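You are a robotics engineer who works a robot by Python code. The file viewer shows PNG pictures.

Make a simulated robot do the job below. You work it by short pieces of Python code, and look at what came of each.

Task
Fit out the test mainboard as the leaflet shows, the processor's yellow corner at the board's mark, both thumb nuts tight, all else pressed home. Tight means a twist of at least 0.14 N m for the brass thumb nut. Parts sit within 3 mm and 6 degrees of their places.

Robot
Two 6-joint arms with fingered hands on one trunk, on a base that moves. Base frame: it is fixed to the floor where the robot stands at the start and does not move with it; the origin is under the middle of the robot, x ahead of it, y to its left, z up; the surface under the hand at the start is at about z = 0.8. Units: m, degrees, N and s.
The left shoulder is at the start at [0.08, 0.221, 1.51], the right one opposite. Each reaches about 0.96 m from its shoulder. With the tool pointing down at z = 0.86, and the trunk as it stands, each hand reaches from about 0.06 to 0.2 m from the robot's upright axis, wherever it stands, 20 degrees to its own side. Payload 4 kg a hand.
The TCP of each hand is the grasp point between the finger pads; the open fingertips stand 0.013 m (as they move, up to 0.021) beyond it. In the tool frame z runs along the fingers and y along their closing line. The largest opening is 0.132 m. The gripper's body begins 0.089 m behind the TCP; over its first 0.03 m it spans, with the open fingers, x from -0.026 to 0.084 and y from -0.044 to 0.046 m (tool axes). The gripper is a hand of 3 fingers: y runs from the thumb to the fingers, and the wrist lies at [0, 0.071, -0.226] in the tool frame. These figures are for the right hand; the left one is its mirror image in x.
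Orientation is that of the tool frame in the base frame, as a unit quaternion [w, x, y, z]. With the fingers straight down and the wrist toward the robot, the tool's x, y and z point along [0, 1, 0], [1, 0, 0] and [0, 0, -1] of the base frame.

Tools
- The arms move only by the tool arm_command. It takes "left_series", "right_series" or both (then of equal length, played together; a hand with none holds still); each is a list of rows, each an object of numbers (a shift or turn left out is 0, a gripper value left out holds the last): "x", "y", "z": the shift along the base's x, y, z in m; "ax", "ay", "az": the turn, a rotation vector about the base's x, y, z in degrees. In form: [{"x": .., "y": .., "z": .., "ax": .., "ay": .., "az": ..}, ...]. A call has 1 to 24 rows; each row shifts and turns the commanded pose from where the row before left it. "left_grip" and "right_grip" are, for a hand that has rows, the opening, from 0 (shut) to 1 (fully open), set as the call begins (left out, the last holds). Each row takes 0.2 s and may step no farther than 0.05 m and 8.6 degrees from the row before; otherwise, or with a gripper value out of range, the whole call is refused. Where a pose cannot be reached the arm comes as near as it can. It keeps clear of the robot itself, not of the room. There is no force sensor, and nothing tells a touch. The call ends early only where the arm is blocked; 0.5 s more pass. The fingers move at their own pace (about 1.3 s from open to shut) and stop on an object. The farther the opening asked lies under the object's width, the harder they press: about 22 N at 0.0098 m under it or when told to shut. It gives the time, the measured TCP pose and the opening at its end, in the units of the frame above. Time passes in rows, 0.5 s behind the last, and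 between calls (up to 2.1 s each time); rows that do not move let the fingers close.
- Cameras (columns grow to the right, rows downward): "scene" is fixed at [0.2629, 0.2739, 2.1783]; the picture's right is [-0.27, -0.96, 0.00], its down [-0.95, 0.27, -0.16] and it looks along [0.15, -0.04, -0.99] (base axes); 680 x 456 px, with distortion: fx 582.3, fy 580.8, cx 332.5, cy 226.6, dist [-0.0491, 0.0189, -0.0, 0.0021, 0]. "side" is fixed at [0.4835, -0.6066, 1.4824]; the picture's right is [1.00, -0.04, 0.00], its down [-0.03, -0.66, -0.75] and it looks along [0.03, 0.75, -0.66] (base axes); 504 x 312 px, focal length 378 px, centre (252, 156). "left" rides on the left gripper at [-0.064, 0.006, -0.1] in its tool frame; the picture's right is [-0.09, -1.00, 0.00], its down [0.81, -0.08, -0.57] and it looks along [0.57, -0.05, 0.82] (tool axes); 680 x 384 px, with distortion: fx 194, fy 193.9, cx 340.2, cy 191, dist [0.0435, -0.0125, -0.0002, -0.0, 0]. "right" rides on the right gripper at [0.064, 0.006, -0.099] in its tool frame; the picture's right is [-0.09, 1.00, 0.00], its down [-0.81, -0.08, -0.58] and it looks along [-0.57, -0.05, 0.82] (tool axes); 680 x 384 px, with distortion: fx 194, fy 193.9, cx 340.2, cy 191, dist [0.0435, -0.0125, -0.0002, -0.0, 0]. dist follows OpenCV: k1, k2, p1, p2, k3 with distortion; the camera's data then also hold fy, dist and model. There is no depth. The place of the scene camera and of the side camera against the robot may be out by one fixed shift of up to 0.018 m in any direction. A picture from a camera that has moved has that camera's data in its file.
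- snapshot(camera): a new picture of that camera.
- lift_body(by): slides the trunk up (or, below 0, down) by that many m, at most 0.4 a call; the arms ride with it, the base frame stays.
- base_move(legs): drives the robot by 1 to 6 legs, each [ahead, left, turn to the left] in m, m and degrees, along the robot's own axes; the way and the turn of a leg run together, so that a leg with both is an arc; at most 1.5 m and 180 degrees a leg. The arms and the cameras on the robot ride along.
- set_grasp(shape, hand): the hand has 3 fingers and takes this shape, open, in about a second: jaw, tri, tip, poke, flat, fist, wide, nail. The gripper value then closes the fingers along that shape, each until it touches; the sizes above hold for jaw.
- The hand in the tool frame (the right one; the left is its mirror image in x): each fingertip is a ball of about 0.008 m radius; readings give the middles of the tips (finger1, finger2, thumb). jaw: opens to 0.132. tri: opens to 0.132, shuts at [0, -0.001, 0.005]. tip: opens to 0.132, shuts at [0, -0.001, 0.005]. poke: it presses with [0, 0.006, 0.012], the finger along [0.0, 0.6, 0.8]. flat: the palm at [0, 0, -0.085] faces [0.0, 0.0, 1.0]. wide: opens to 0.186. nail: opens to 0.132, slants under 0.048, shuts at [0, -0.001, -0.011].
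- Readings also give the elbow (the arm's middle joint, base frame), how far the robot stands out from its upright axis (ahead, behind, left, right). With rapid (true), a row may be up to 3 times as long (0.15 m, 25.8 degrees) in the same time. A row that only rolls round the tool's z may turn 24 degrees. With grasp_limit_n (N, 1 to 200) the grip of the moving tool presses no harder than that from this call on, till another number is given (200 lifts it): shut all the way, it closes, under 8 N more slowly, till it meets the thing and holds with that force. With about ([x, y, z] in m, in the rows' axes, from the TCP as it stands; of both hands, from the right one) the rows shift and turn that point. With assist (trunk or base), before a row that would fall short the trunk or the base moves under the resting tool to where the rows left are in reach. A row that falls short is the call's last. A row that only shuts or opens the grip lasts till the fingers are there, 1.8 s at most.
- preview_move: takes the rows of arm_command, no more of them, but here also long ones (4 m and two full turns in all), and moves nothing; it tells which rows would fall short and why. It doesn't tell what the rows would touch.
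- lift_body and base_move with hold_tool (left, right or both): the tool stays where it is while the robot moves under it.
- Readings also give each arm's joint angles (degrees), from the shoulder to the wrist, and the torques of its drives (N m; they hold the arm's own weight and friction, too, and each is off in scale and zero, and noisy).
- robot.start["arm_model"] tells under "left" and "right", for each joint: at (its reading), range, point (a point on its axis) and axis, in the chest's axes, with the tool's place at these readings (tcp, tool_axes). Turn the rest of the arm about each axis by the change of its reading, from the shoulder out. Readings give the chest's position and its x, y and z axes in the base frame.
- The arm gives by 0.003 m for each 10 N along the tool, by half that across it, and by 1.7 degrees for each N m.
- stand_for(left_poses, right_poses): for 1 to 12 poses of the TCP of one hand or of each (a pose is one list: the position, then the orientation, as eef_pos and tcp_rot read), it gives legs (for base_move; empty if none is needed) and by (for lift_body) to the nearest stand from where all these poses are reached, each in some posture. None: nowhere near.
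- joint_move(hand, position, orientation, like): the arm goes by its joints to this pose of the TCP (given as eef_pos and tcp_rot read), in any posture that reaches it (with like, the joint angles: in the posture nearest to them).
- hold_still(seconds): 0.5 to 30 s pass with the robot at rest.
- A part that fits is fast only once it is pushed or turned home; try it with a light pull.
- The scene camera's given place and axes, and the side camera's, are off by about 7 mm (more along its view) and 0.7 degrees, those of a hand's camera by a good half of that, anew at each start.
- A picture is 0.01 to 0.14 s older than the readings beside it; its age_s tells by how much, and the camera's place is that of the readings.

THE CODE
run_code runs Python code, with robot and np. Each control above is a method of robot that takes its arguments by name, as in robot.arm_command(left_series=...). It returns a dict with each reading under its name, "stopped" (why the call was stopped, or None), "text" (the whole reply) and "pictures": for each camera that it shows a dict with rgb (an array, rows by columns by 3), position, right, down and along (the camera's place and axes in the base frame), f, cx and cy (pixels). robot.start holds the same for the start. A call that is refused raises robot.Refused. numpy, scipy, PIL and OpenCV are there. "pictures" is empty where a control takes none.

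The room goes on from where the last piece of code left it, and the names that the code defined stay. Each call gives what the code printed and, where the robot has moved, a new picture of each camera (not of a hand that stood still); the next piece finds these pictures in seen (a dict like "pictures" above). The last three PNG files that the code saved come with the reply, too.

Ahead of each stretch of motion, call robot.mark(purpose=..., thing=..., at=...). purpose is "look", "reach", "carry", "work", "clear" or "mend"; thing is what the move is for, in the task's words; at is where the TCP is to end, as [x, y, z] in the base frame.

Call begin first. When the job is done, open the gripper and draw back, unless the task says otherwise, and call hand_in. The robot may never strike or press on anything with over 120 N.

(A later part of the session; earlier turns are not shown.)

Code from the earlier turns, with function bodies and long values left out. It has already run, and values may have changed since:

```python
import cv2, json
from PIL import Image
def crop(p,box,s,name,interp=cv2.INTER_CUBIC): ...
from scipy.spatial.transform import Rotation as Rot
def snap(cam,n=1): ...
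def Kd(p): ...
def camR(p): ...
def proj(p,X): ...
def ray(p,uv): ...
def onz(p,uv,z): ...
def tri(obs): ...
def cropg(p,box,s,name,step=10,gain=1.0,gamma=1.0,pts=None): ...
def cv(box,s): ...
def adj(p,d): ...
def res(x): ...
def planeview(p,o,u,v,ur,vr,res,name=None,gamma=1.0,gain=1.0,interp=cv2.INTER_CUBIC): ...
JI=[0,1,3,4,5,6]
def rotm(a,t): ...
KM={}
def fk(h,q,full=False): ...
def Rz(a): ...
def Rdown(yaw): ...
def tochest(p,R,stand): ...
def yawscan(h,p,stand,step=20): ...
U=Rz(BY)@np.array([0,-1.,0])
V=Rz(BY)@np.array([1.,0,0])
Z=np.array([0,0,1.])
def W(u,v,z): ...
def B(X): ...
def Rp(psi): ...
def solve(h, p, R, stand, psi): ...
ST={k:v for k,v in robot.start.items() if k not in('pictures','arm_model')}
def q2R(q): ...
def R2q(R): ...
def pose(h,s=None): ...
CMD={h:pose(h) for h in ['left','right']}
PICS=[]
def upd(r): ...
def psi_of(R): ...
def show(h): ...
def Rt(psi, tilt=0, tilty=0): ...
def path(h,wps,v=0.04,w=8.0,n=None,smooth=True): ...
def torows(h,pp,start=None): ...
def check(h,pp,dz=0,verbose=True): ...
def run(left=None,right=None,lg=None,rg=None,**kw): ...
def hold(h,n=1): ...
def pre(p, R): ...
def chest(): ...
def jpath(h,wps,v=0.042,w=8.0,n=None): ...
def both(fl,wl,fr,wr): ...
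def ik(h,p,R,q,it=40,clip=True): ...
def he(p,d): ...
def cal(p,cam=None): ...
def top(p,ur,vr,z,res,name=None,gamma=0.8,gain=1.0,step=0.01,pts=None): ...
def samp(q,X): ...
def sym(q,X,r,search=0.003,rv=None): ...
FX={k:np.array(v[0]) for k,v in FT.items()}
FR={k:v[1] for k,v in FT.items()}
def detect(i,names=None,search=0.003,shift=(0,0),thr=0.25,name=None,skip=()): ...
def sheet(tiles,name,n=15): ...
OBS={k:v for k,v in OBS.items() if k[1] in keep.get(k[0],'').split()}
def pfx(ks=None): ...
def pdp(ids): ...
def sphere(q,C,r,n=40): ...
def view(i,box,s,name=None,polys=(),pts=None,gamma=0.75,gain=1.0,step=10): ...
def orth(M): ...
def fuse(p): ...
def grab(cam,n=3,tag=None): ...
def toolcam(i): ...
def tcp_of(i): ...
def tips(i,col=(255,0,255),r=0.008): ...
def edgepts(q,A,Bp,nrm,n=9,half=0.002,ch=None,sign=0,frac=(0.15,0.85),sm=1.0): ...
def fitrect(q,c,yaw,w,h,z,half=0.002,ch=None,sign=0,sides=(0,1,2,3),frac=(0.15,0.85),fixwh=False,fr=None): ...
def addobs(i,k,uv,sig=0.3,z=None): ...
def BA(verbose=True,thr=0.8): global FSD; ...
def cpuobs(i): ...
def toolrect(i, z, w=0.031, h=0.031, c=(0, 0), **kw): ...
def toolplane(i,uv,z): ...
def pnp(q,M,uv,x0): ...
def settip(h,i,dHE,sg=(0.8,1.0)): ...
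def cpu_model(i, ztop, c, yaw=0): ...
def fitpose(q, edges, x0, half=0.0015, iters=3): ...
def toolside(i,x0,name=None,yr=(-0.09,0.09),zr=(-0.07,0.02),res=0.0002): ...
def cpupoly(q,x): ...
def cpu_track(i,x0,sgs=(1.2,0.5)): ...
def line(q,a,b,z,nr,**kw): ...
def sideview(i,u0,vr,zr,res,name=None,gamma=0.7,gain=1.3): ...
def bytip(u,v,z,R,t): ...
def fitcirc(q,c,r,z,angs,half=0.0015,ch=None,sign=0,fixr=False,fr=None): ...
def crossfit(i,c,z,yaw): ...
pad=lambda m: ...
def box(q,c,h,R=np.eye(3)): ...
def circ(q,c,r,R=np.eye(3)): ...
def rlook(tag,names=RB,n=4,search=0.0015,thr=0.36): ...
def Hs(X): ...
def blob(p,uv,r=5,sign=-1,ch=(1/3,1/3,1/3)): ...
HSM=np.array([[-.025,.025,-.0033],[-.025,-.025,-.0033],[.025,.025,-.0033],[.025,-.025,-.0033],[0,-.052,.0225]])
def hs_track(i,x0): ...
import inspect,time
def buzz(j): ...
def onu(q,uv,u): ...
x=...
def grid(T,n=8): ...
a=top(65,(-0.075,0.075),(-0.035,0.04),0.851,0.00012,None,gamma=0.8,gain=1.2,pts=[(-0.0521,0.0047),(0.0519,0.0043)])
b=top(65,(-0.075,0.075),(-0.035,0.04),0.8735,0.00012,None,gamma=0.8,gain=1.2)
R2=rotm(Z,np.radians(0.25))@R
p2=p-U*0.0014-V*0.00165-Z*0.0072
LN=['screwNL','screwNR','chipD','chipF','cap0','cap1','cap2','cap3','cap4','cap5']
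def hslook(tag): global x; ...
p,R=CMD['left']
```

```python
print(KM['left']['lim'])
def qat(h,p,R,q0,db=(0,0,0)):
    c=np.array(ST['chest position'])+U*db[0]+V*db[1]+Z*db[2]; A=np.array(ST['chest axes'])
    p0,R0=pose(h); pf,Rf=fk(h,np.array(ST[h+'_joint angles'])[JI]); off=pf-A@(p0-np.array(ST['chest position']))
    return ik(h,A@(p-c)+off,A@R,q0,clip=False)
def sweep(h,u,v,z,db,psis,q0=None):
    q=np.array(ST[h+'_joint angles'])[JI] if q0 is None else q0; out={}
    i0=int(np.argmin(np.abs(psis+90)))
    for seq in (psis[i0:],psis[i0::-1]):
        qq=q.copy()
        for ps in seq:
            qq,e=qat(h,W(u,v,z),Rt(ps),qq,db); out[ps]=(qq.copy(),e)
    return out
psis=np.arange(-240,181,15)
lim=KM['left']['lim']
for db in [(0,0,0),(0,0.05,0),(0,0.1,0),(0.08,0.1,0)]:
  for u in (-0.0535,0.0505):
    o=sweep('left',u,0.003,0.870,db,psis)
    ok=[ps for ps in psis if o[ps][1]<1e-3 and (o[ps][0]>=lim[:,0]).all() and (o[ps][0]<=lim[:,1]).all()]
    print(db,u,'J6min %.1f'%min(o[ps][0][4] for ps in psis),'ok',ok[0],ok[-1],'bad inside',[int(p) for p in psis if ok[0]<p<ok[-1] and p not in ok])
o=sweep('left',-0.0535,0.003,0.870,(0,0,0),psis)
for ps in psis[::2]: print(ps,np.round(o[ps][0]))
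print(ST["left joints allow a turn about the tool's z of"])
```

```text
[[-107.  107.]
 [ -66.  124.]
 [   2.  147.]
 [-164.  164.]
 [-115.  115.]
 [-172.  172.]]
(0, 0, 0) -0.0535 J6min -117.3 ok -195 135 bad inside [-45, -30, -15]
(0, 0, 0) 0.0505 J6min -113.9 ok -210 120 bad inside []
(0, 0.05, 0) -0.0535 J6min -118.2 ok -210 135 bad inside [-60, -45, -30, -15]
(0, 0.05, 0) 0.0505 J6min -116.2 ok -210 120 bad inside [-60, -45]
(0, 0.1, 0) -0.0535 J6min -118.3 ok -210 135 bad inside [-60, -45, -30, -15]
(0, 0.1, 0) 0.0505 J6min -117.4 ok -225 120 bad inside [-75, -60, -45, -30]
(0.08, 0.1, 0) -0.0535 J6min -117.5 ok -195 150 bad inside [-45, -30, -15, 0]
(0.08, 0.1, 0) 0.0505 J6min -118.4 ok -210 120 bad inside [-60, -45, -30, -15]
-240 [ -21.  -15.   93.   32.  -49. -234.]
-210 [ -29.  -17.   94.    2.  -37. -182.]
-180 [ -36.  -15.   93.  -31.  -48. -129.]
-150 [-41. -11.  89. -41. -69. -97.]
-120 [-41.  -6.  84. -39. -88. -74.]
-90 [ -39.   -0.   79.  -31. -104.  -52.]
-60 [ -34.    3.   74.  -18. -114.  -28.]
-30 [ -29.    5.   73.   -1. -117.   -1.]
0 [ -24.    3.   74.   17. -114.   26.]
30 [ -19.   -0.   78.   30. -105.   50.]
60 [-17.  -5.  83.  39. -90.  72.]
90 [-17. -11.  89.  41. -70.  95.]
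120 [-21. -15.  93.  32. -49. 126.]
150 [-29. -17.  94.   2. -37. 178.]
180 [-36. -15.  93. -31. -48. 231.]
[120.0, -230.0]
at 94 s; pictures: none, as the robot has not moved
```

```python
print({k:np.round(v*1e3,1) for k,v in FX.items() if 'nut' in k})
T=[]
for nm,(u,v) in dict(n1=(-0.363,-0.023),n2=(-0.329,-0.097)).items():
  L=[]
  for i,p in enumerate(PICS):
    if p['cam']!='left': continue
    q=cal(i); X=W(u,v,0.818); uv=proj(q,X); d=np.linalg.norm(X-q['position'])
    if 30<uv[0]<650 and 30<uv[1]<354 and d<0.26: L.append((d,i))
  print(nm,[(i,round(d,3)) for d,i in sorted(L)])
  for d,i in sorted(L)[:12:2]:
    q=cal(i); uv=proj(q,W(u,v,0.818)); bx=[int(uv[0])-30,int(uv[1])-30,int(uv[0])+30,int(uv[1])+30]
    t=view(i,bx,5,None,polys=[(circ(q,W(u,v,0.831),0.0107),(255,0,255)),(circ(q,W(u,v,0.800),0.005),(0,255,255))],gamma=0.6,step=100).copy(); cv2.putText(t,str(i),(2,14),0,0.5,(255,255,0),1); T.append(t)
Image.fromarray(grid(T,4)).save('a.png')
```

```text
{'nut1': array([-365. ,  -22.5,  831. ]), 'nut2': array([-330.6,  -96.9,  830.1])}
n1 [(26, np.float64(0.181)), (25, np.float64(0.181)), (20, np.float64(0.182)), (21, np.float64(0.182)), (28, np.float64(0.183)), (27, np.float64(0.183)), (14, np.float64(0.185)), (15, np.float64(0.186)), (19, np.float64(0.194)), (24, np.float64(0.194)), (22, np.float64(0.195)), (23, np.float64(0.195)), (18, np.float64(0.197)), (16, np.float64(0.198)), (17, np.float64(0.198)), (13, np.float64(0.201)), (46, np.float64(0.228)), (38, np.float64(0.228)), (39, np.float64(0.229)), (40, np.float64(0.231)), (37, np.float64(0.235)), (6, np.float64(0.244)), (7, np.float64(0.244))]
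n2 [(26, np.float64(0.159)), (25, np.float64(0.16)), (20, np.float64(0.162)), (21, np.float64(0.162)), (28, np.float64(0.162)), (27, np.float64(0.162)), (14, np.float64(0.165)), (15, np.float64(0.166)), (19, np.float64(0.174)), (24, np.float64(0.175)), (22, np.float64(0.175)), (23, np.float64(0.175)), (18, np.float64(0.179)), (38, np.float64(0.179)), (16, np.float64(0.179)), (17, np.float64(0.179)), (39, np.float64(0.18)), (13, np.float64(0.182)), (40, np.float64(0.183)), (37, np.float64(0.187)), (6, np.float64(0.219)), (7, np.float64(0.219))]
at 94 s; pictures: a.png
```

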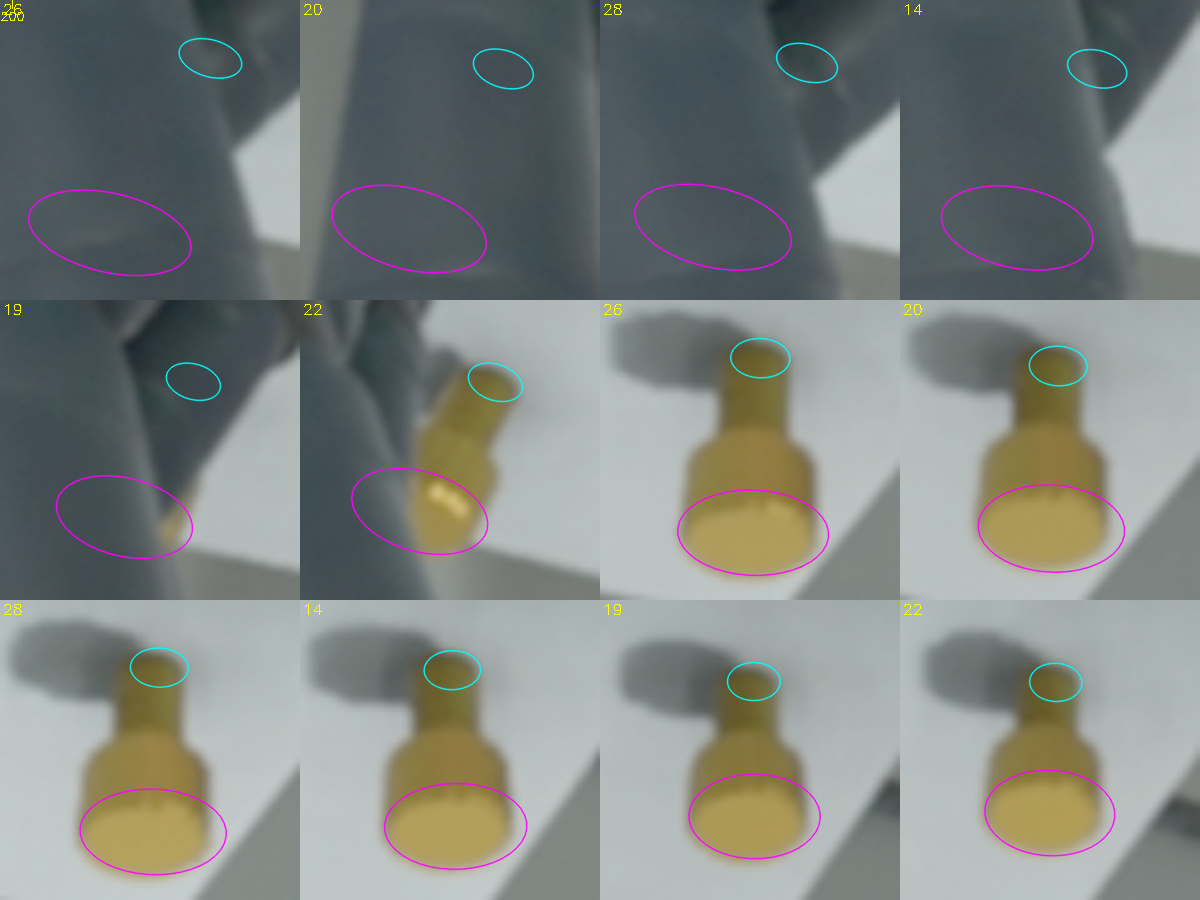

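```python
CMD['left']=(tcp_of(67)[0]-Z*0.002,CMD['left'][1])
p,R=CMD['left']; p=p+Z*0.002
pp=[(p,R),(p,R)]
old=CMD['left']; CMD['left']=(p,R)
tgt=W(-0.331,-0.097,0.857)
pp+=path('left',[(p+Z*0.022,R),(W(-0.03,-0.005,0.886),Rt(-86))],v=0.016,smooth=False)
CMD['left']=pp[-1]
pp+=path('left',[(W(-0.15,-0.04,0.878),Rt(-48)),(W(-0.30,-0.09,0.864),Rt(10,3)),(tgt,Rt(25,2))],v=0.04,w=8.3)
CMD['left']=old
if check('left',pp):
    robot.mark(purpose='reach',thing='brass thumb nut',at=[float(x) for x in tgt])
    run(left=pp,lg=0.505)
    show('left'); j=grab('left',n=8,tag='nut2 hover')
    Image.fromarray(PICS[j]['rgb']).resize((1360,768),Image.LANCZOS).save('a.png')
```

```text
left n 21 ok min [ -45.  -15.   67.  -28. -115.  -47.] max [  32.    6.   92.   -5. -103.   -7.] end [  32.  -12.   88.   -5. -114.   -7.] e 0.0000
left t 98.7 uvz [-0.331  -0.0963  0.8567] psi 25.1 zax [-0.0101  0.0335] w 0.066 
   meas-cmd mm [-0.   0.7 -0.3] rot [-0.22 -0.19  0.06] q [32.1, -12.3, 0.0, 88.4, -4.5, -113.8, -7.6] tq [2.1, 4.79, -0.64, 6.96, -0.05, -0.42, 0.23] 
   tips [[-0.0123, 0.0413, 0.0045], [0.0118, 0.0406, 0.0049], [-0.0003, -0.0419, 0.0036]] chest [0.2071, -0.0077, 1.5791]
at 99 s; pictures: scene, left, side, a.png
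```

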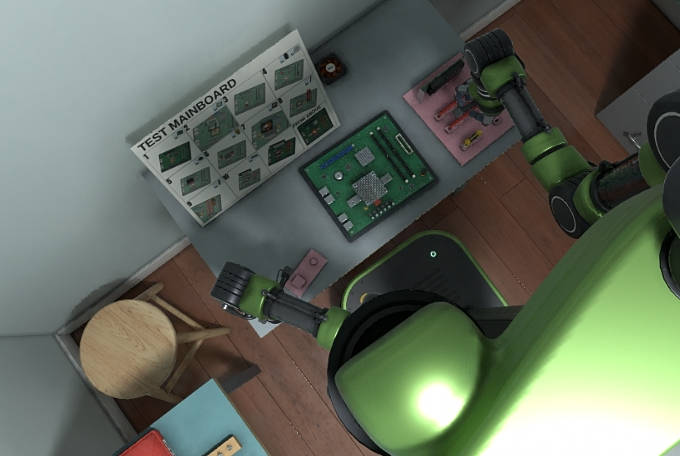

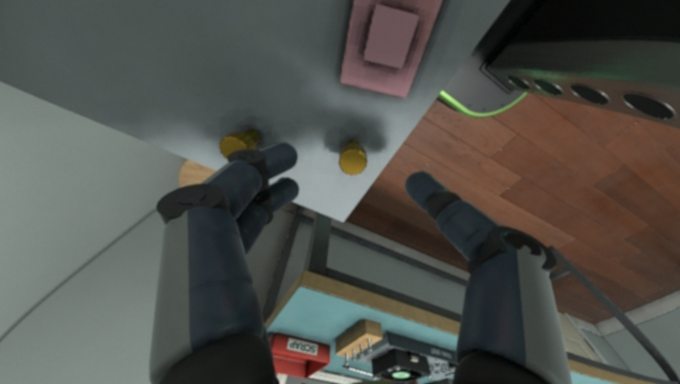

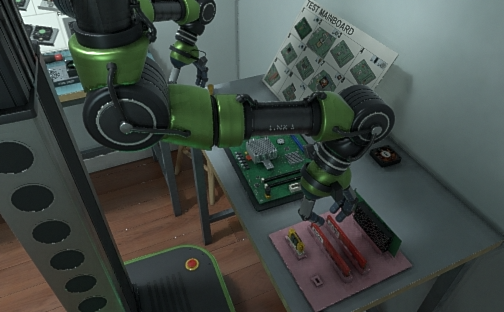

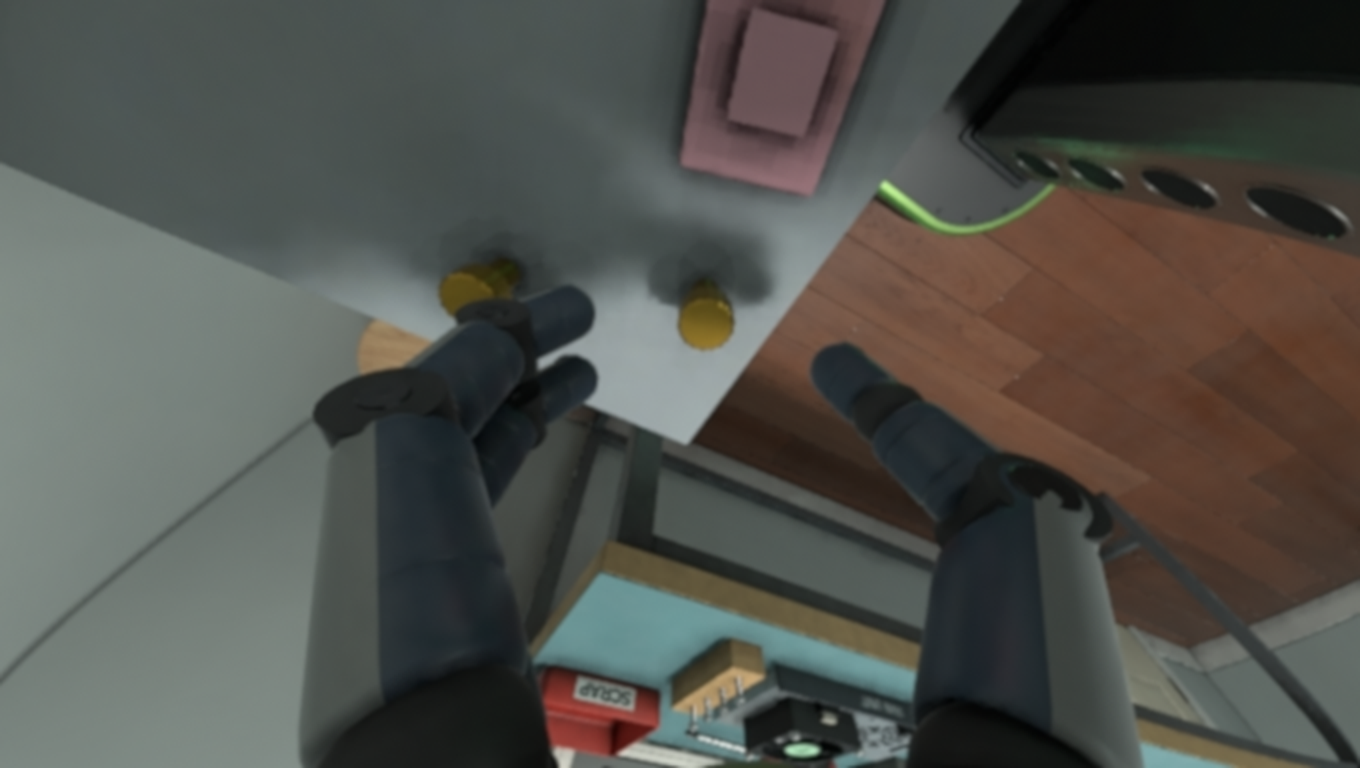

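```python
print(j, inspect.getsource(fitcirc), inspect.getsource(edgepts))
print([(i,np.round(OBS[(i,k)],1)) for (i,k) in OBS if k=='nut2'])
q=cal(j)
a=view(j,[333,135,373,180],16,None,gamma=0.7,gain=1.2,polys=[(circ(q,W(*FX['nut2']),0.0095),(255,0,255))])
b=view(j,[215,120,265,165],16,None,gamma=0.7,gain=1.2,polys=[(circ(q,W(*FX['nut1']),0.0095),(255,0,255))])
Image.fromarray(np.hstack([a,b])).save('a.png')
a=top(j,(-0.350,-0.310),(-0.117,-0.077),0.8305,0.00006,'b.png',gamma=0.7,gain=1.2,step=0.005)
```

```text
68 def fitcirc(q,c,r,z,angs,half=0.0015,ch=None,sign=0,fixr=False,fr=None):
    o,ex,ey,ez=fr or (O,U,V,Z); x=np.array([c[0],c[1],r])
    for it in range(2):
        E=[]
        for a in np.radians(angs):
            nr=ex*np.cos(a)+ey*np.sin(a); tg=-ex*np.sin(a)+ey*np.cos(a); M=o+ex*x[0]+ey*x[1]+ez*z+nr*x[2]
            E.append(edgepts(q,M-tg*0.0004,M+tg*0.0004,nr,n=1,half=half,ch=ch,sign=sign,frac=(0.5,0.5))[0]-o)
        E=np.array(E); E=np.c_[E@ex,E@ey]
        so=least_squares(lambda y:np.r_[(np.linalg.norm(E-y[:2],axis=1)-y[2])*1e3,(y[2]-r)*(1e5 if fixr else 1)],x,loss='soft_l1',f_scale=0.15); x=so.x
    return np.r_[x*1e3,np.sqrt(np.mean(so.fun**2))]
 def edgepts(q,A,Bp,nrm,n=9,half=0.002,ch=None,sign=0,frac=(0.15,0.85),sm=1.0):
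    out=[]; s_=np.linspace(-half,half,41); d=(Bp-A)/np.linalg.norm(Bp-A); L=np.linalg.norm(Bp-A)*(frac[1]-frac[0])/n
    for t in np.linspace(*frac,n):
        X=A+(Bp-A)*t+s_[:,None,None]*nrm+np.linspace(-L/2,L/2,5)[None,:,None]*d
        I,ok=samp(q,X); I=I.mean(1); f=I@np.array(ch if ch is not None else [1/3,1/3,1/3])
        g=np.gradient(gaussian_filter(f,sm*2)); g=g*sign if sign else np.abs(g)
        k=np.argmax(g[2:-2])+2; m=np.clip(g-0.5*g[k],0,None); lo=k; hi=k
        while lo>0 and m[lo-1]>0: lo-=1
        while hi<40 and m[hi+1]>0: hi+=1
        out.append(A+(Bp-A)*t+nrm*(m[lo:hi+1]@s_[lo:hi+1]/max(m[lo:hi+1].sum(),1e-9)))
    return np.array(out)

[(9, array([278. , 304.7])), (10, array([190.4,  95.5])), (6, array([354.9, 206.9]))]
at 99 s; pictures: a.png, b.png
```

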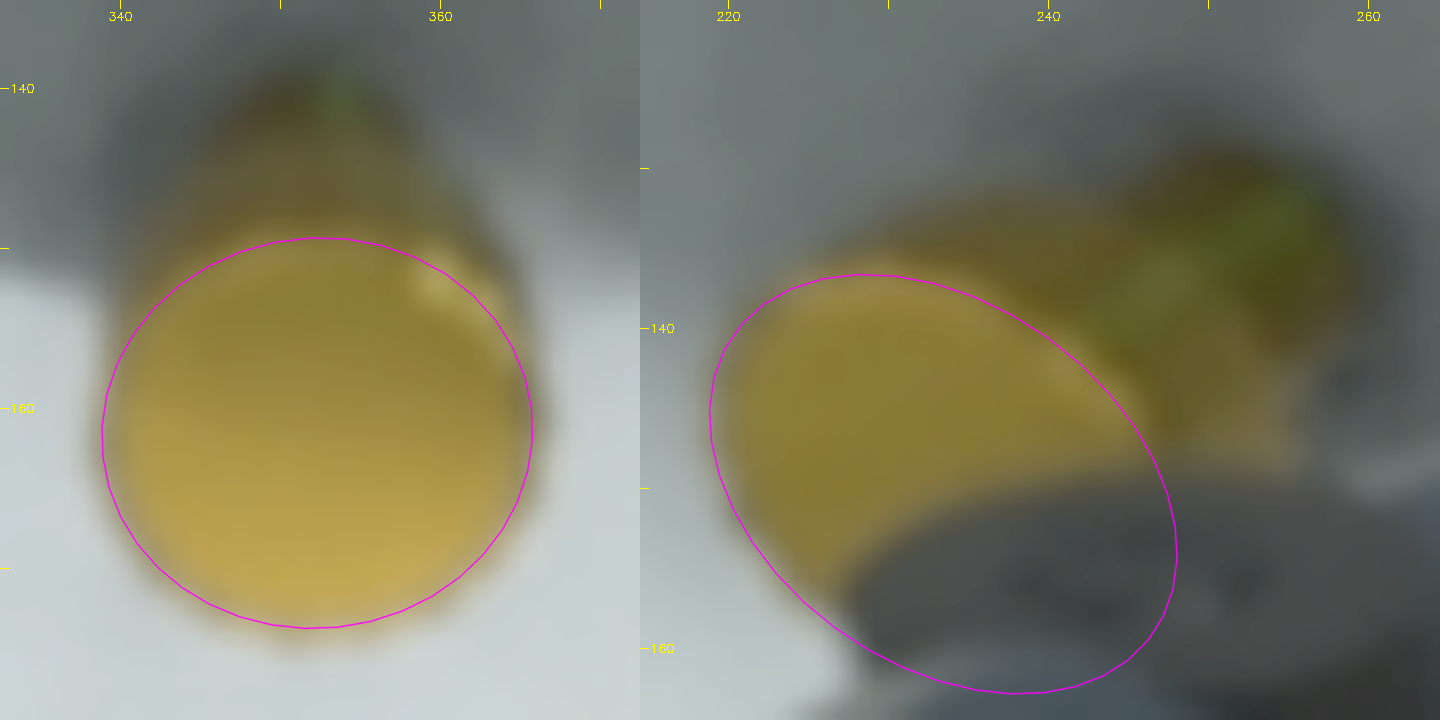

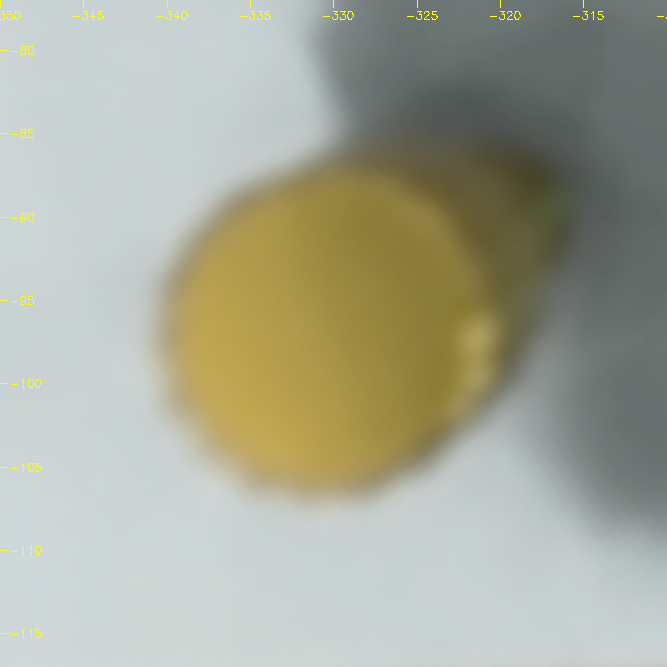

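```python
c=fitcirc(cal(68),(-0.3306,-0.0969),0.0096,0.8303,np.arange(120,330,15),half=0.002); print(c)
CMD['left']=tcp_of(68); Rg=Rt(42)
tgt=bytip(c[0]/1e3,c[1]/1e3,0.8312,Rg,[0,0.0021,0])
pp=path('left',[(tgt+Z*0.010,Rt(38)),(tgt,Rg)],v=0.009,smooth=False)
if check('left',pp):
    run(left=pp,lg=0.24)
    j=grab('left',n=6,tag='nut2 around'); show('left')
    t=toolcam(j)
    NF=(np.zeros(3),np.array([1.,0,0]),np.array([0,1.,0]),np.array([0,0,1.]))
    a=view(j,[310,140,390,215],12,'a.png',gamma=0.7,gain=1.2,polys=[(circ(t,np.array([0,0.0021,0.0009]),0.0096),(0,255,0))]+tips(j))
```

```text
[-330.6661  -97.0603   10.0687    0.0856]
left n 3 ok min [  34.  -11.   81.   -1. -114.   -2.] max [  36.  -10.   86.    4. -111.    6.] end [  36.  -10.   81.    4. -111.    6.] e 0.0000
left t 99.9 uvz [-0.3297 -0.0985  0.8316] psi 42.0 zax [-0.0067 -0.0028] w 0.0319 
   meas-cmd mm [-0.4  0.1  0.4] rot [0.31 0.28 0.01] q [35.4, -9.8, 0.0, 81.1, 4.2, -110.9, 6.8] tq [1.89, 6.4, -0.76, 5.99, 0.01, -0.5, 0.29] 
   tips [[-0.0119, 0.024, 0.0051], [0.0115, 0.0232, 0.0039], [0.0002, -0.0218, 0.0027]] chest [0.207, -0.0078, 1.5791]
at 100 s; pictures: scene, left, side, a.png
```

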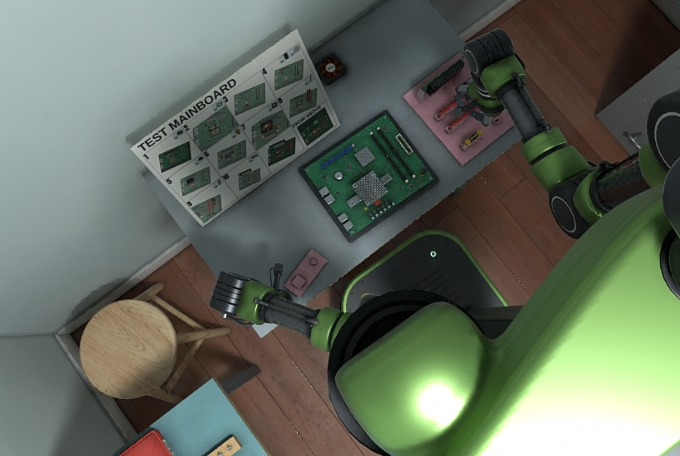

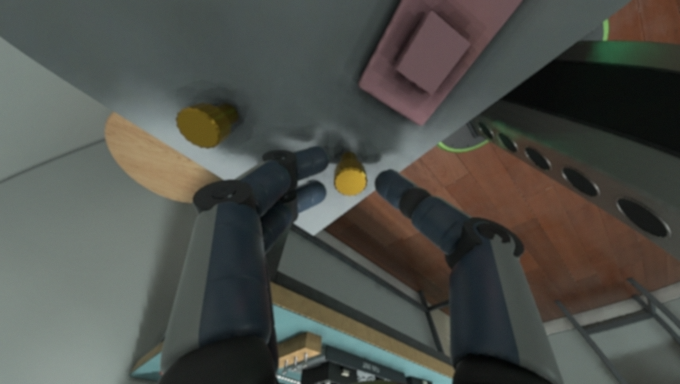

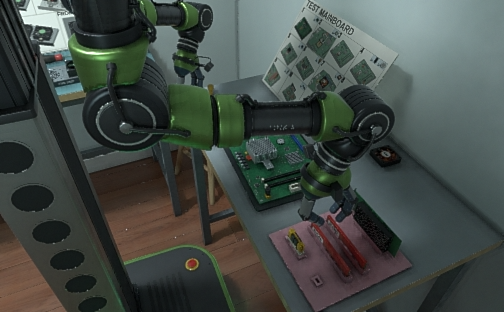

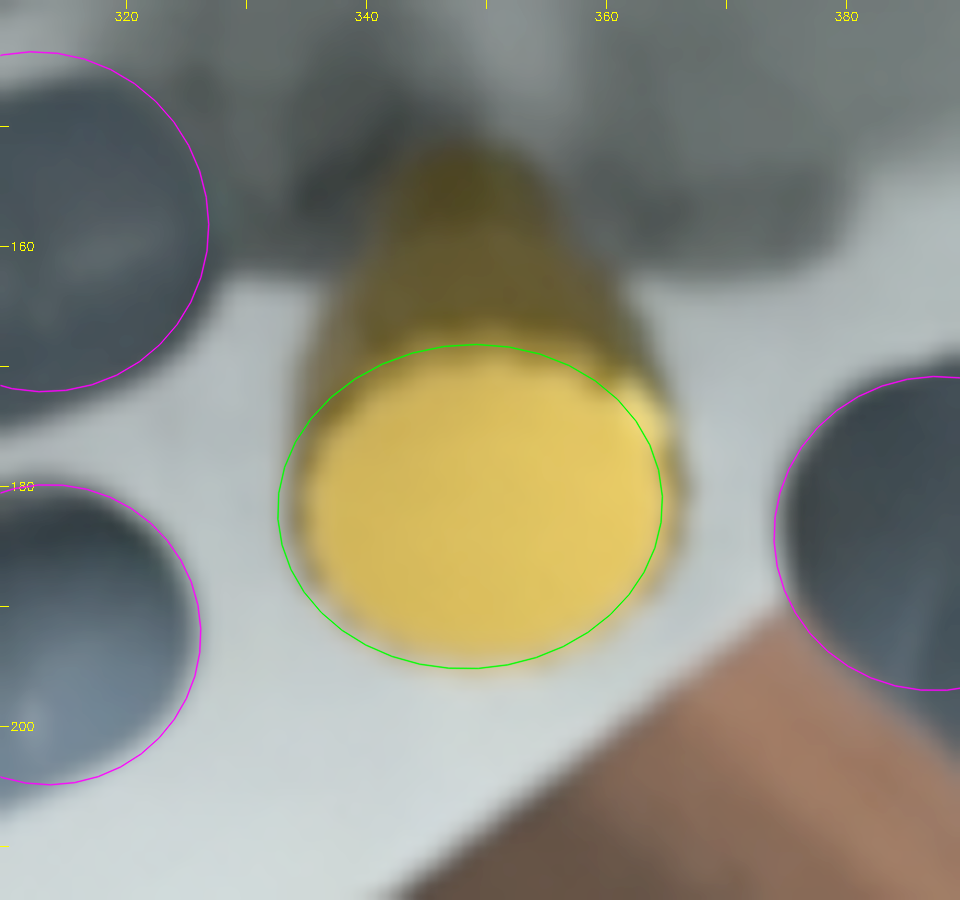

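```python
def nuttool(j,c0=(0,0.002),z=0.0009,angs=np.r_[np.arange(-75,76,15)],r=0.0098):
    t=toolcam(j); c=fitcirc(t,c0,r,z,angs,half=0.002,fr=NF,fixr=True,ch=[1,0,-1],sign=-1); return c
c=nuttool(69,angs=np.arange(-110,111,15)); print(c)
p,R=CMD['left']; p2=p+R@np.array([c[0]/1e3,c[1]/1e3-0.0021,0])*np.array(1)
print((p2-p)*1e3)
```

```text
[-0.5744  1.3054  9.7999  0.2584]
[ 0.1256 -0.9724  0.    ]
at 100 s; pictures: none, as the robot has not moved
```

```python
run(left=[(p2,R)]*2,lg=0,grasp_limit_n=7)
j=grab('left',n=6,tag='nut2 shut'); show('left')
c=nuttool(j,angs=np.r_[np.arange(-20,21,10),np.arange(-70,-29,10)]); print(c)
a=view(j,[310,140,390,215],12,'a.png',gamma=0.7,gain=1.2,polys=[(circ(toolcam(j),np.array([0,0.0021,0.0009]),0.0098),(0,255,0))]+tips(j))
```

```text
left t 101.0 uvz [-0.3292 -0.0983  0.8318] psi 42.0 zax [-0.0067 -0.0028] w 0.009 
   meas-cmd mm [-0.9  0.5  0.6] rot [0.31 0.28 0.01] q [35.3, -9.9, 0.0, 81.3, 4.3, -110.9, 6.9] tq [2.24, 5.59, -0.81, 6.59, -0.11, -0.62, 0.25] 
   tips [[-0.0117, 0.0132, 0.0063], [0.0122, 0.0134, 0.0063], [0.0003, -0.016, 0.0048]] chest [0.2072, -0.0077, 1.5791]
[0.2065 1.4303 9.8    0.0391]
at 101 s; pictures: scene, left, side, a.png
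```

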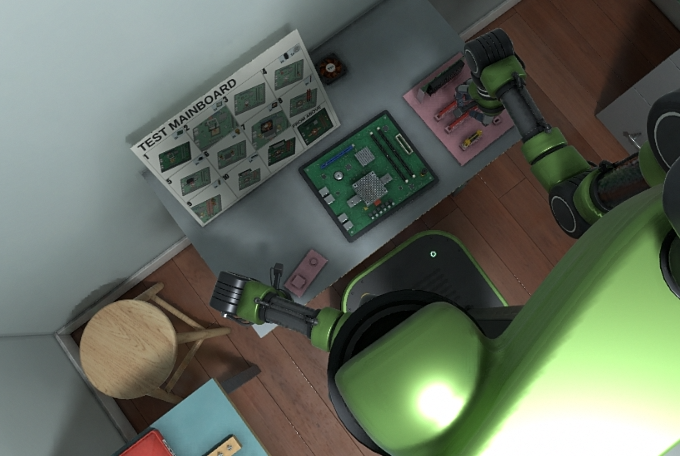

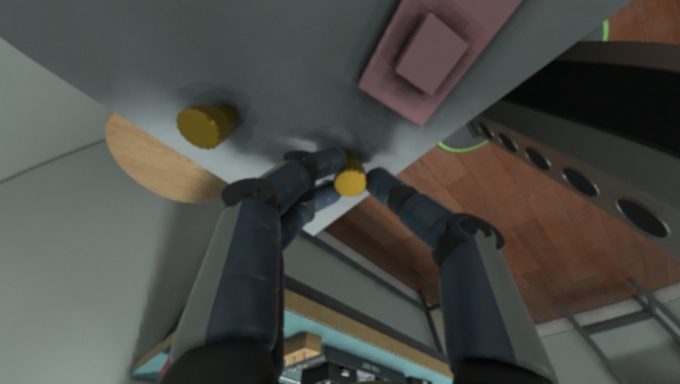

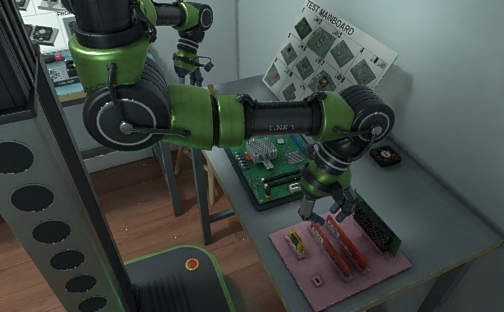

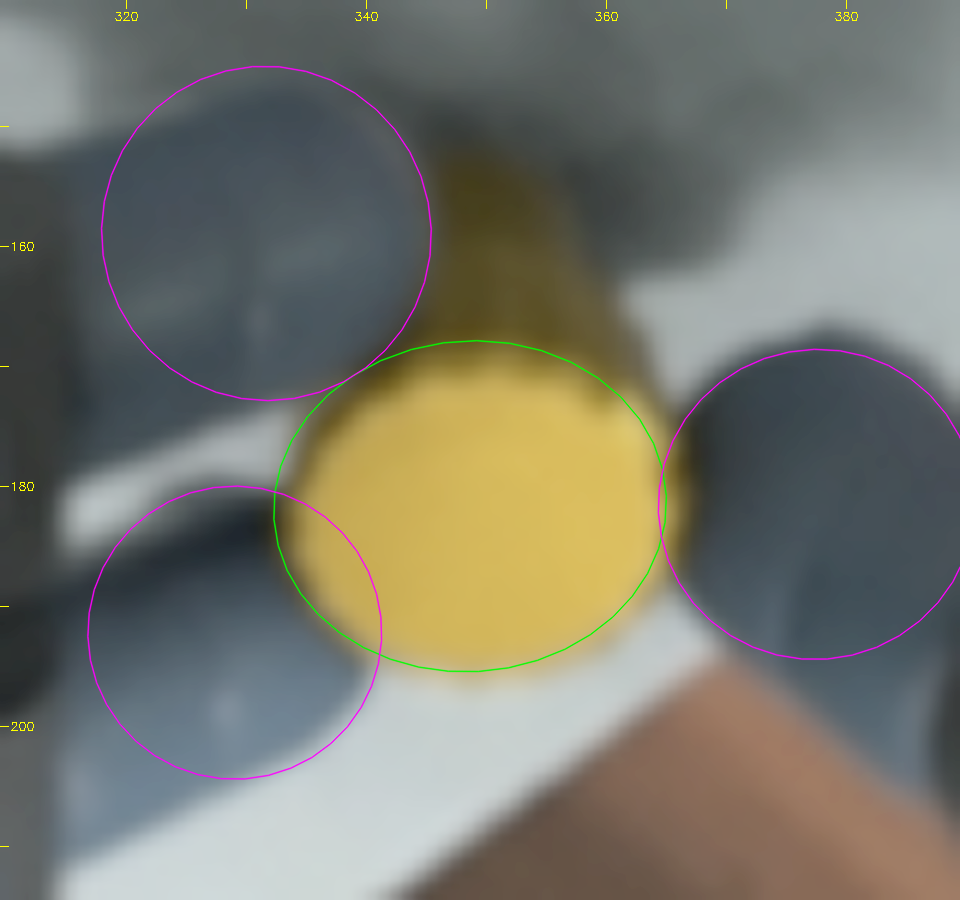

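```python
nt=np.array([0.0002,0.0014,0.0009])
SL=(-0.0535,0.0028); SR=(0.0505,0.0029)
p,R=CMD['left']; R1=Rt(133)
tgt=bytip(*SL,0.8745,R1,nt)
pp=path('left',[(p+Z*0.008,R),(p+Z*0.022+U*0.01,Rt(48)),(W(-0.20,-0.05,0.876),Rt(92)),(W(-0.10,-0.008,0.878),Rt(122)),(tgt,R1)],v=[0.008,0.02,0.04,0.04,0.03],w=8.3)
if check('left',pp):
    robot.mark(purpose='carry',thing='brass thumb nut',at=[float(x) for x in tgt])
    run(left=pp)
    show('left'); j=grab('left',n=8,tag='nut2 over stud')
    T=detect(j,LN,search=0.003,thr=0.3); sheet(T,'b.png')
    Image.fromarray(PICS[j]['rgb']).resize((1360,768),Image.LANCZOS).save('a.png')
```

```text
left n 14 ok min [ -24.  -20.   82.    5. -113.    7.] max [ 35. -10.  98.  41. -43. 146.] end [-24. -16.  95.  22. -43. 146.] e 0.0000
left t 105.1 uvz [-0.0539  0.0041  0.8747] psi 132.9 zax [ 0.0051 -0.0051] w 0.0094 
   meas-cmd mm [-1.3  0.2 -0.7] rot [-0.37  0.18 -0.08] q [-23.6, -16.6, 0.0, 94.5, 22.7, -42.7, 144.7] tq [2.58, 4.57, -0.45, 8.74, 0.15, 0.33, 0.25] 
   tips [[-0.0111, 0.0129, 0.0051], [0.0114, 0.0138, 0.0048], [-0.0003, -0.0144, 0.0039]] chest [0.2073, -0.0082, 1.5791]
71 left screwNL(0.8,-2.0|0.23) screwNR(0.4,-0.8|0.01) chipD(-1.1,1.4|0.10) chipF!(2.4,1.6|0.42) cap0(-2.1,1.7|0.18) cap1(0.7,-0.9|0.00) cap2(0.5,-0.8|0.00) cap3(0.5,-0.4|0.00) cap4(0.7,-0.6|0.00) cap5(0.5,-0.6|0.00)
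at 105 s; pictures: scene, left, side, b.png, a.png
```

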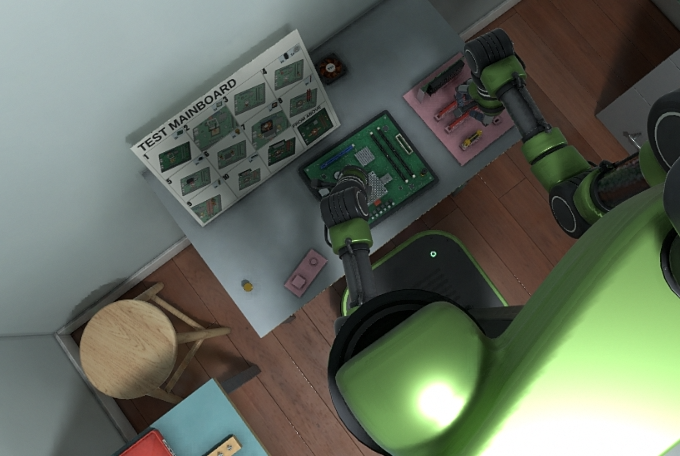

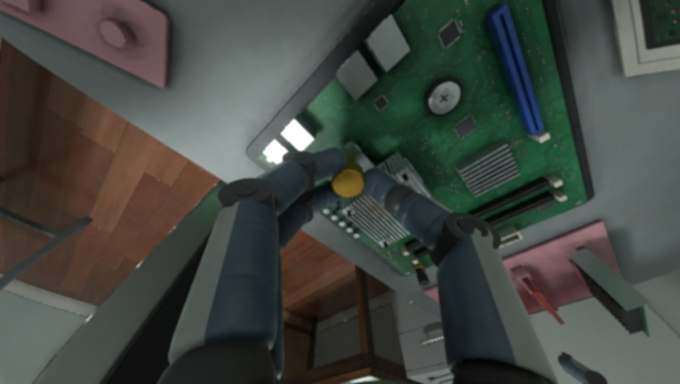

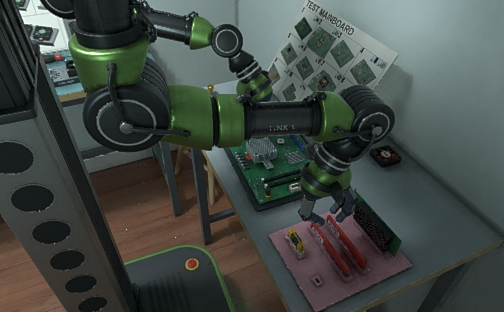

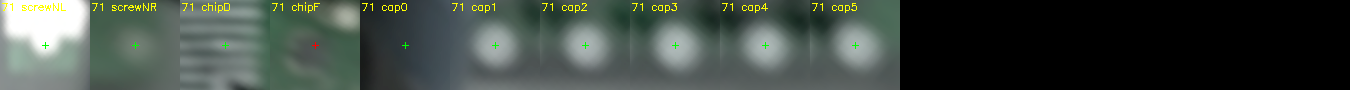

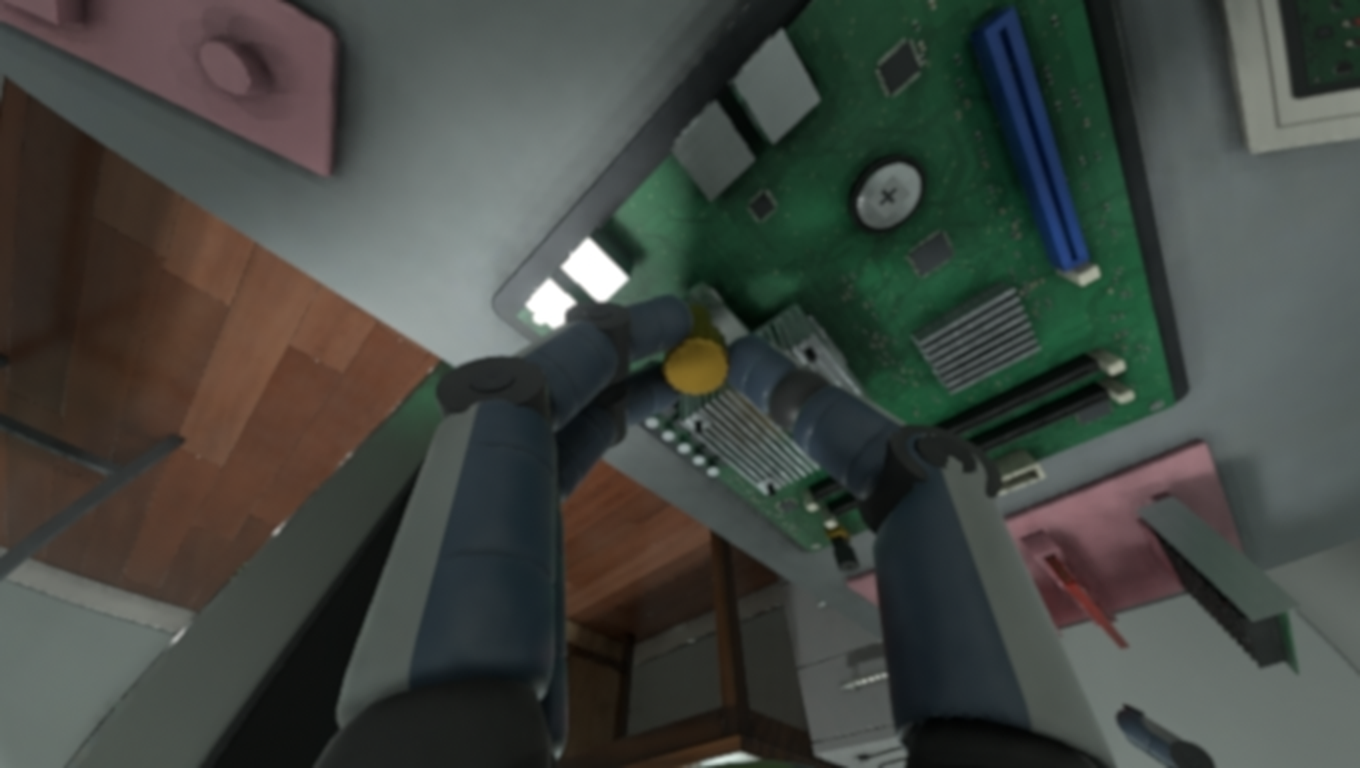

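```python
for k in ['screwNL','chipD','cap0','screwNR']: OBS.pop((71,k),None)
print({k:np.round(v*1e3,1).tolist() for k,v in FX.items()}); print(FR)
T=detect(71,['chipA','chipB','chipC','screwFR'],search=0.003,thr=0.3); sheet(T,'b.png'); BA(False)
p,R=tcp_of(71); print(B(p)*1e3, B(CMD['left'][0])*1e3)
c=nuttool(71,angs=np.r_[np.arange(-110,31,10)]); print(c)
t=toolcam(71)
def nutpolys(t,ct,cb=None,col=(0,255,0)):
    cb=ct+np.array([0,0,0.0303]) if cb is None else cb; ax=(cb-ct)/0.0303
    return [(circ(t,ct,0.0098),col),(circ(t,ct+ax*0.014,0.0098),col),(circ(t,cb,0.0055),col)]
ct=np.array([c[0]/1e3,c[1]/1e3,0.0009])
q=cal(71)
a=view(71,[325,135,380,205],12,None,gamma=0.6,gain=1.4,polys=nutpolys(t,ct)+[(circ(q,W(*SL,0.839),0.0018),(255,0,255)),(circ(q,W(*SL,0.8315),0.0025),(255,0,255))])
b=view(71,[325,135,380,205],12,None,gamma=0.6,gain=1.4)
Image.fromarray(np.hstack([a,b])).save('a.png')
print('top',B(p+R@ct)*1e3,'foot',B(p+R@(ct+[0,0,0.0303]))*1e3)
```

```text
{'screwFL': [-91.1, 131.6, 818.0], 'screwFR': [139.3, 130.8, 818.0], 'screwNL': [-91.9, -54.8, 818.1], 'screwNR': [138.5, -55.5, 818.0], 'chipA': [-68.2, 94.5, 817.7], 'chipB': [-64.3, 42.5, 817.9], 'chipC': [-6.2, 80.3, 817.7], 'chipD': [65.4, -34.1, 817.5], 'chipE': [124.3, 107.9, 817.6], 'chipF': [89.4, -46.3, 817.6], 'sock': [-1.5, 3.1, 820.3], 'bhold': [-38.4, 76.3, 818.4], 'key1': [85.8, 48.3, 822.3], 'key2': [107.1, 48.3, 822.5], 'bat': [-208.1, -62.8, 816.4], 'nut1': [-365.0, -22.5, 831.0], 'nut2': [-330.6, -96.9, 830.1], 'fan': [106.3, 317.1, 813.4], 'cpu': [-264.3, -74.2, 817.1], 'hsR': [-176.1, 67.1, 807.1], 'hsL': [-278.8, 51.3, 807.2], 'lf1': [86.1, 115.5, 827.4], 'lf2': [106.6, 115.8, 826.7], 'ln1': [84.9, -30.1, 827.5], 'ln2': [106.7, -30.6, 826.4], 'matNL': [224.0, -74.0, 802.7], 'matFR': [401.2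, 166.0, 803.3], 'smatFR': [-191.9, -29.3, 801.9], 'tabNL': [-408.7, -134.6, 800.5], 'pcil': [32.7, 116.1, 826.9], 'leafBL': [-375.0, 164.7, 805.6], 'jsock': [131.1, -36.6, 824.4], 'jump': [361.4, -32.1, 829.9], 'ihs0': [-253.6, -54.8, 817.1], 'ihs1': [-284.2, -64.5, 817.1], 'ihs2': [-275.0, -93.6, 817.1], 'ihs3': [-244.4, -83.9, 817.1], 'cap0': [-32.9, -55.8, 825.2], 'cap1': [-20.9, -55.9, 825.2], 'cap2': [-8.9, -55.9, 825.3], 'cap3': [3.2, -56.0, 825.3], 'cap4': [15.2, -56.0, 825.3], 'cap5': [27.1, -56.1, 825.3]}
{'screwFL': 0.006, 'screwFR': 0.006, 'screwNL': 0.006, 'screwNR': 0.006, 'chipA': 0.009, 'chipB': 0.008, 'chipC': 0.01, 'chipD': 0.008, 'chipE': 0.01, 'chipF': 0.009, 'sock': 0.011, 'bhold': 0.008, 'key1': 0.004, 'key2': 0.004, 'bat': 0.004, 'nut1': 0.013, 'nut2': 0.013, 'fan': 0.016, 'cpu': 0.028, 'hsR': 0.006, 'hsL': 0.004, 'cap0': 0.005, 'cap1': 0.005, 'cap2': 0.005, 'cap3': 0.005, 'cap4': 0.005, 'cap5': 0.005, 'ln1': 0.0045, 'ln2': 0.0045, 'lf1': 0.0045, 'lf2': 0.0045}
71 left chipA(0.5,-0.4|0.13) chipB(0.5,-0.6|0.03) chipC(0.5,-0.5|0.20) screwFR(0.5,-0.2|0.05)
Traceback (most recent call last):
  File "code113", line 3, in <module>
    T=detect(71,['chipA','chipB','chipC','screwFR'],search=0.003,thr=0.3); sheet(T,'b.png'); BA(False)
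                                                                                             ~~^^^^^^^
ValueError: setting an array element with a sequence. The requested array has an inhomogeneous shape after 1 dimensions. The detected shape was (6,) + inhomogeneous part.
at 105 s; pictures: b.png
```

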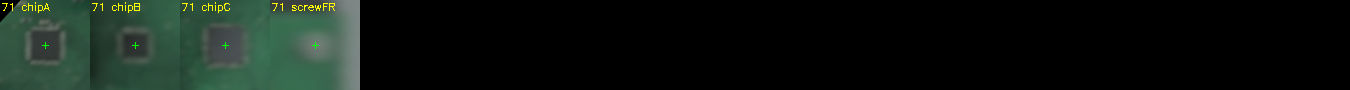

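```python
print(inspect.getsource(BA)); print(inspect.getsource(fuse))
import glob,re
for f in sorted(glob.glob('code*')): print(f,end=' ')
import linecache
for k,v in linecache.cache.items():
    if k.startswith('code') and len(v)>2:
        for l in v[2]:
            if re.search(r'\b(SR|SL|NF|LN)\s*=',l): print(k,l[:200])
```

```text
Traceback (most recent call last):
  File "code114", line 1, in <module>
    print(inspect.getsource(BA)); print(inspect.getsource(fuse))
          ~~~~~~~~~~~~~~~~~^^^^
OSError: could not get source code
at 105 s; pictures: none, as the robot has not moved
```

```python
import dis,types
def names_of(co):
    s=set(co.co_names)
    for c_ in co.co_consts:
        if isinstance(c_,types.CodeType): s|=names_of(c_)
    return s
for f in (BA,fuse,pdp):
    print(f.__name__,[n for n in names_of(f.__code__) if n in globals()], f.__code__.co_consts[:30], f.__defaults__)
for k,v in linecache.cache.items() if 'linecache' in globals() else []: pass
import linecache,re
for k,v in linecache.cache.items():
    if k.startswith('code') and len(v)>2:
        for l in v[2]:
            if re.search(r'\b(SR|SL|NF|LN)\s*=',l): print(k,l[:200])
```

```text
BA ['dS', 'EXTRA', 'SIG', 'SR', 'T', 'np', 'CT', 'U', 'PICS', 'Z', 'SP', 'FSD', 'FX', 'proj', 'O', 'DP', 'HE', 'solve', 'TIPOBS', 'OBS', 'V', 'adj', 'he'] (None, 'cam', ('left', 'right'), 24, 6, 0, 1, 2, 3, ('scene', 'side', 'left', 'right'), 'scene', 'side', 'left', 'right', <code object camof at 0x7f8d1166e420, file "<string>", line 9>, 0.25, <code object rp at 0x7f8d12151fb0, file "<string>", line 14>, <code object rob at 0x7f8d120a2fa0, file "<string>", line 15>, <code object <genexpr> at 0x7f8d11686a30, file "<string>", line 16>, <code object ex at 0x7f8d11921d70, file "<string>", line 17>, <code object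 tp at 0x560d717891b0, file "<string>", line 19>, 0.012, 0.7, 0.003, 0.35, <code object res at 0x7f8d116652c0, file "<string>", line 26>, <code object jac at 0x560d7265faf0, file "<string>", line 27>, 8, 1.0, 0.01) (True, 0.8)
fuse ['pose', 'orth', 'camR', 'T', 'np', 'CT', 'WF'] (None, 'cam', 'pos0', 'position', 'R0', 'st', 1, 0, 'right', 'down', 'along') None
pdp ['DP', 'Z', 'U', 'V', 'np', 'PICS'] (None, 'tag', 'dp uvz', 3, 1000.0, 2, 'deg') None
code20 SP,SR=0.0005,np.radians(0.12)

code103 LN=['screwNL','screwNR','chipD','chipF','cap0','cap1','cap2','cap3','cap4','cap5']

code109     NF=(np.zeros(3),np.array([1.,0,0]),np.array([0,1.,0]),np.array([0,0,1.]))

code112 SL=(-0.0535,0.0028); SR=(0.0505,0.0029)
at 105 s; pictures: none, as the robot has not moved
```

```python
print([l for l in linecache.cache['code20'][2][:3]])
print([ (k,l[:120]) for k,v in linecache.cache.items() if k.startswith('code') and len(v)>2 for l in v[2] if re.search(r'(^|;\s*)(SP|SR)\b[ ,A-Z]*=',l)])
SR=np.radians(0.12); STL=(-0.0535,0.0028); STR=(0.0505,0.0029)
BA(False)
p,R=tcp_of(71); print(B(p)*1e3, B(CMD['left'][0])*1e3)
c=nuttool(71,angs=np.r_[np.arange(-110,31,10)]); print(c)
t=toolcam(71)
def nutpolys(t,ct,cb=None,col=(0,255,0)):
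    cb=ct+np.array([0,0,0.0303]) if cb is None else cb; ax=(cb-ct)/0.0303
    return [(circ(t,ct,0.0098),col),(circ(t,ct+ax*0.014,0.0098),col),(circ(t,cb,0.0055),col)]
ct=np.array([c[0]/1e3,c[1]/1e3,0.0009])
q=cal(71)
a=view(71,[325,135,380,205],12,None,gamma=0.6,gain=1.4,polys=nutpolys(t,ct)+[(circ(q,W(*STL,0.839),0.0018),(255,0,255)),(circ(q,W(*STL,0.8315),0.0025),(255,0,255))])
b=view(71,[325,135,380,205],12,None,gamma=0.6,gain=1.4)
Image.fromarray(np.hstack([a,b])).save('a.png')
a=view(69,[325,135,380,205],12,None,gamma=0.6,gain=1.4,polys=nutpolys(t,np.array([-0.0003,0.0013,0.0009])))
b=view(69,[325,135,380,205],12,None,gamma=0.6,gain=1.4)
Image.fromarray(np.hstack([a,b])).save('b.png')
print('top',B(p+R@ct)*1e3,'foot',B(p+R@(ct+[0,0,0.0303]))*1e3)
```

```text
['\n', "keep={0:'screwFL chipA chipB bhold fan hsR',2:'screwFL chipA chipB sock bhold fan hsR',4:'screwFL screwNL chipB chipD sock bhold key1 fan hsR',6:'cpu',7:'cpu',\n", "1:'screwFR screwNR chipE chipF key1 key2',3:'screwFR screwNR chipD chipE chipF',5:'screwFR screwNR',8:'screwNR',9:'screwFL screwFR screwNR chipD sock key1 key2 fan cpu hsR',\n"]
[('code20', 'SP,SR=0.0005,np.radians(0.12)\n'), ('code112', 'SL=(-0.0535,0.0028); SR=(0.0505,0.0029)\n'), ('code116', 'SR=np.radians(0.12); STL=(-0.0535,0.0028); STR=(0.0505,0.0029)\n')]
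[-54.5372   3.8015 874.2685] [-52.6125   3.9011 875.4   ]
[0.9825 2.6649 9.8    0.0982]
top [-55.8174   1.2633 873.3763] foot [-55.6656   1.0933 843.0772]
at 105 s; pictures: a.png, b.png
```

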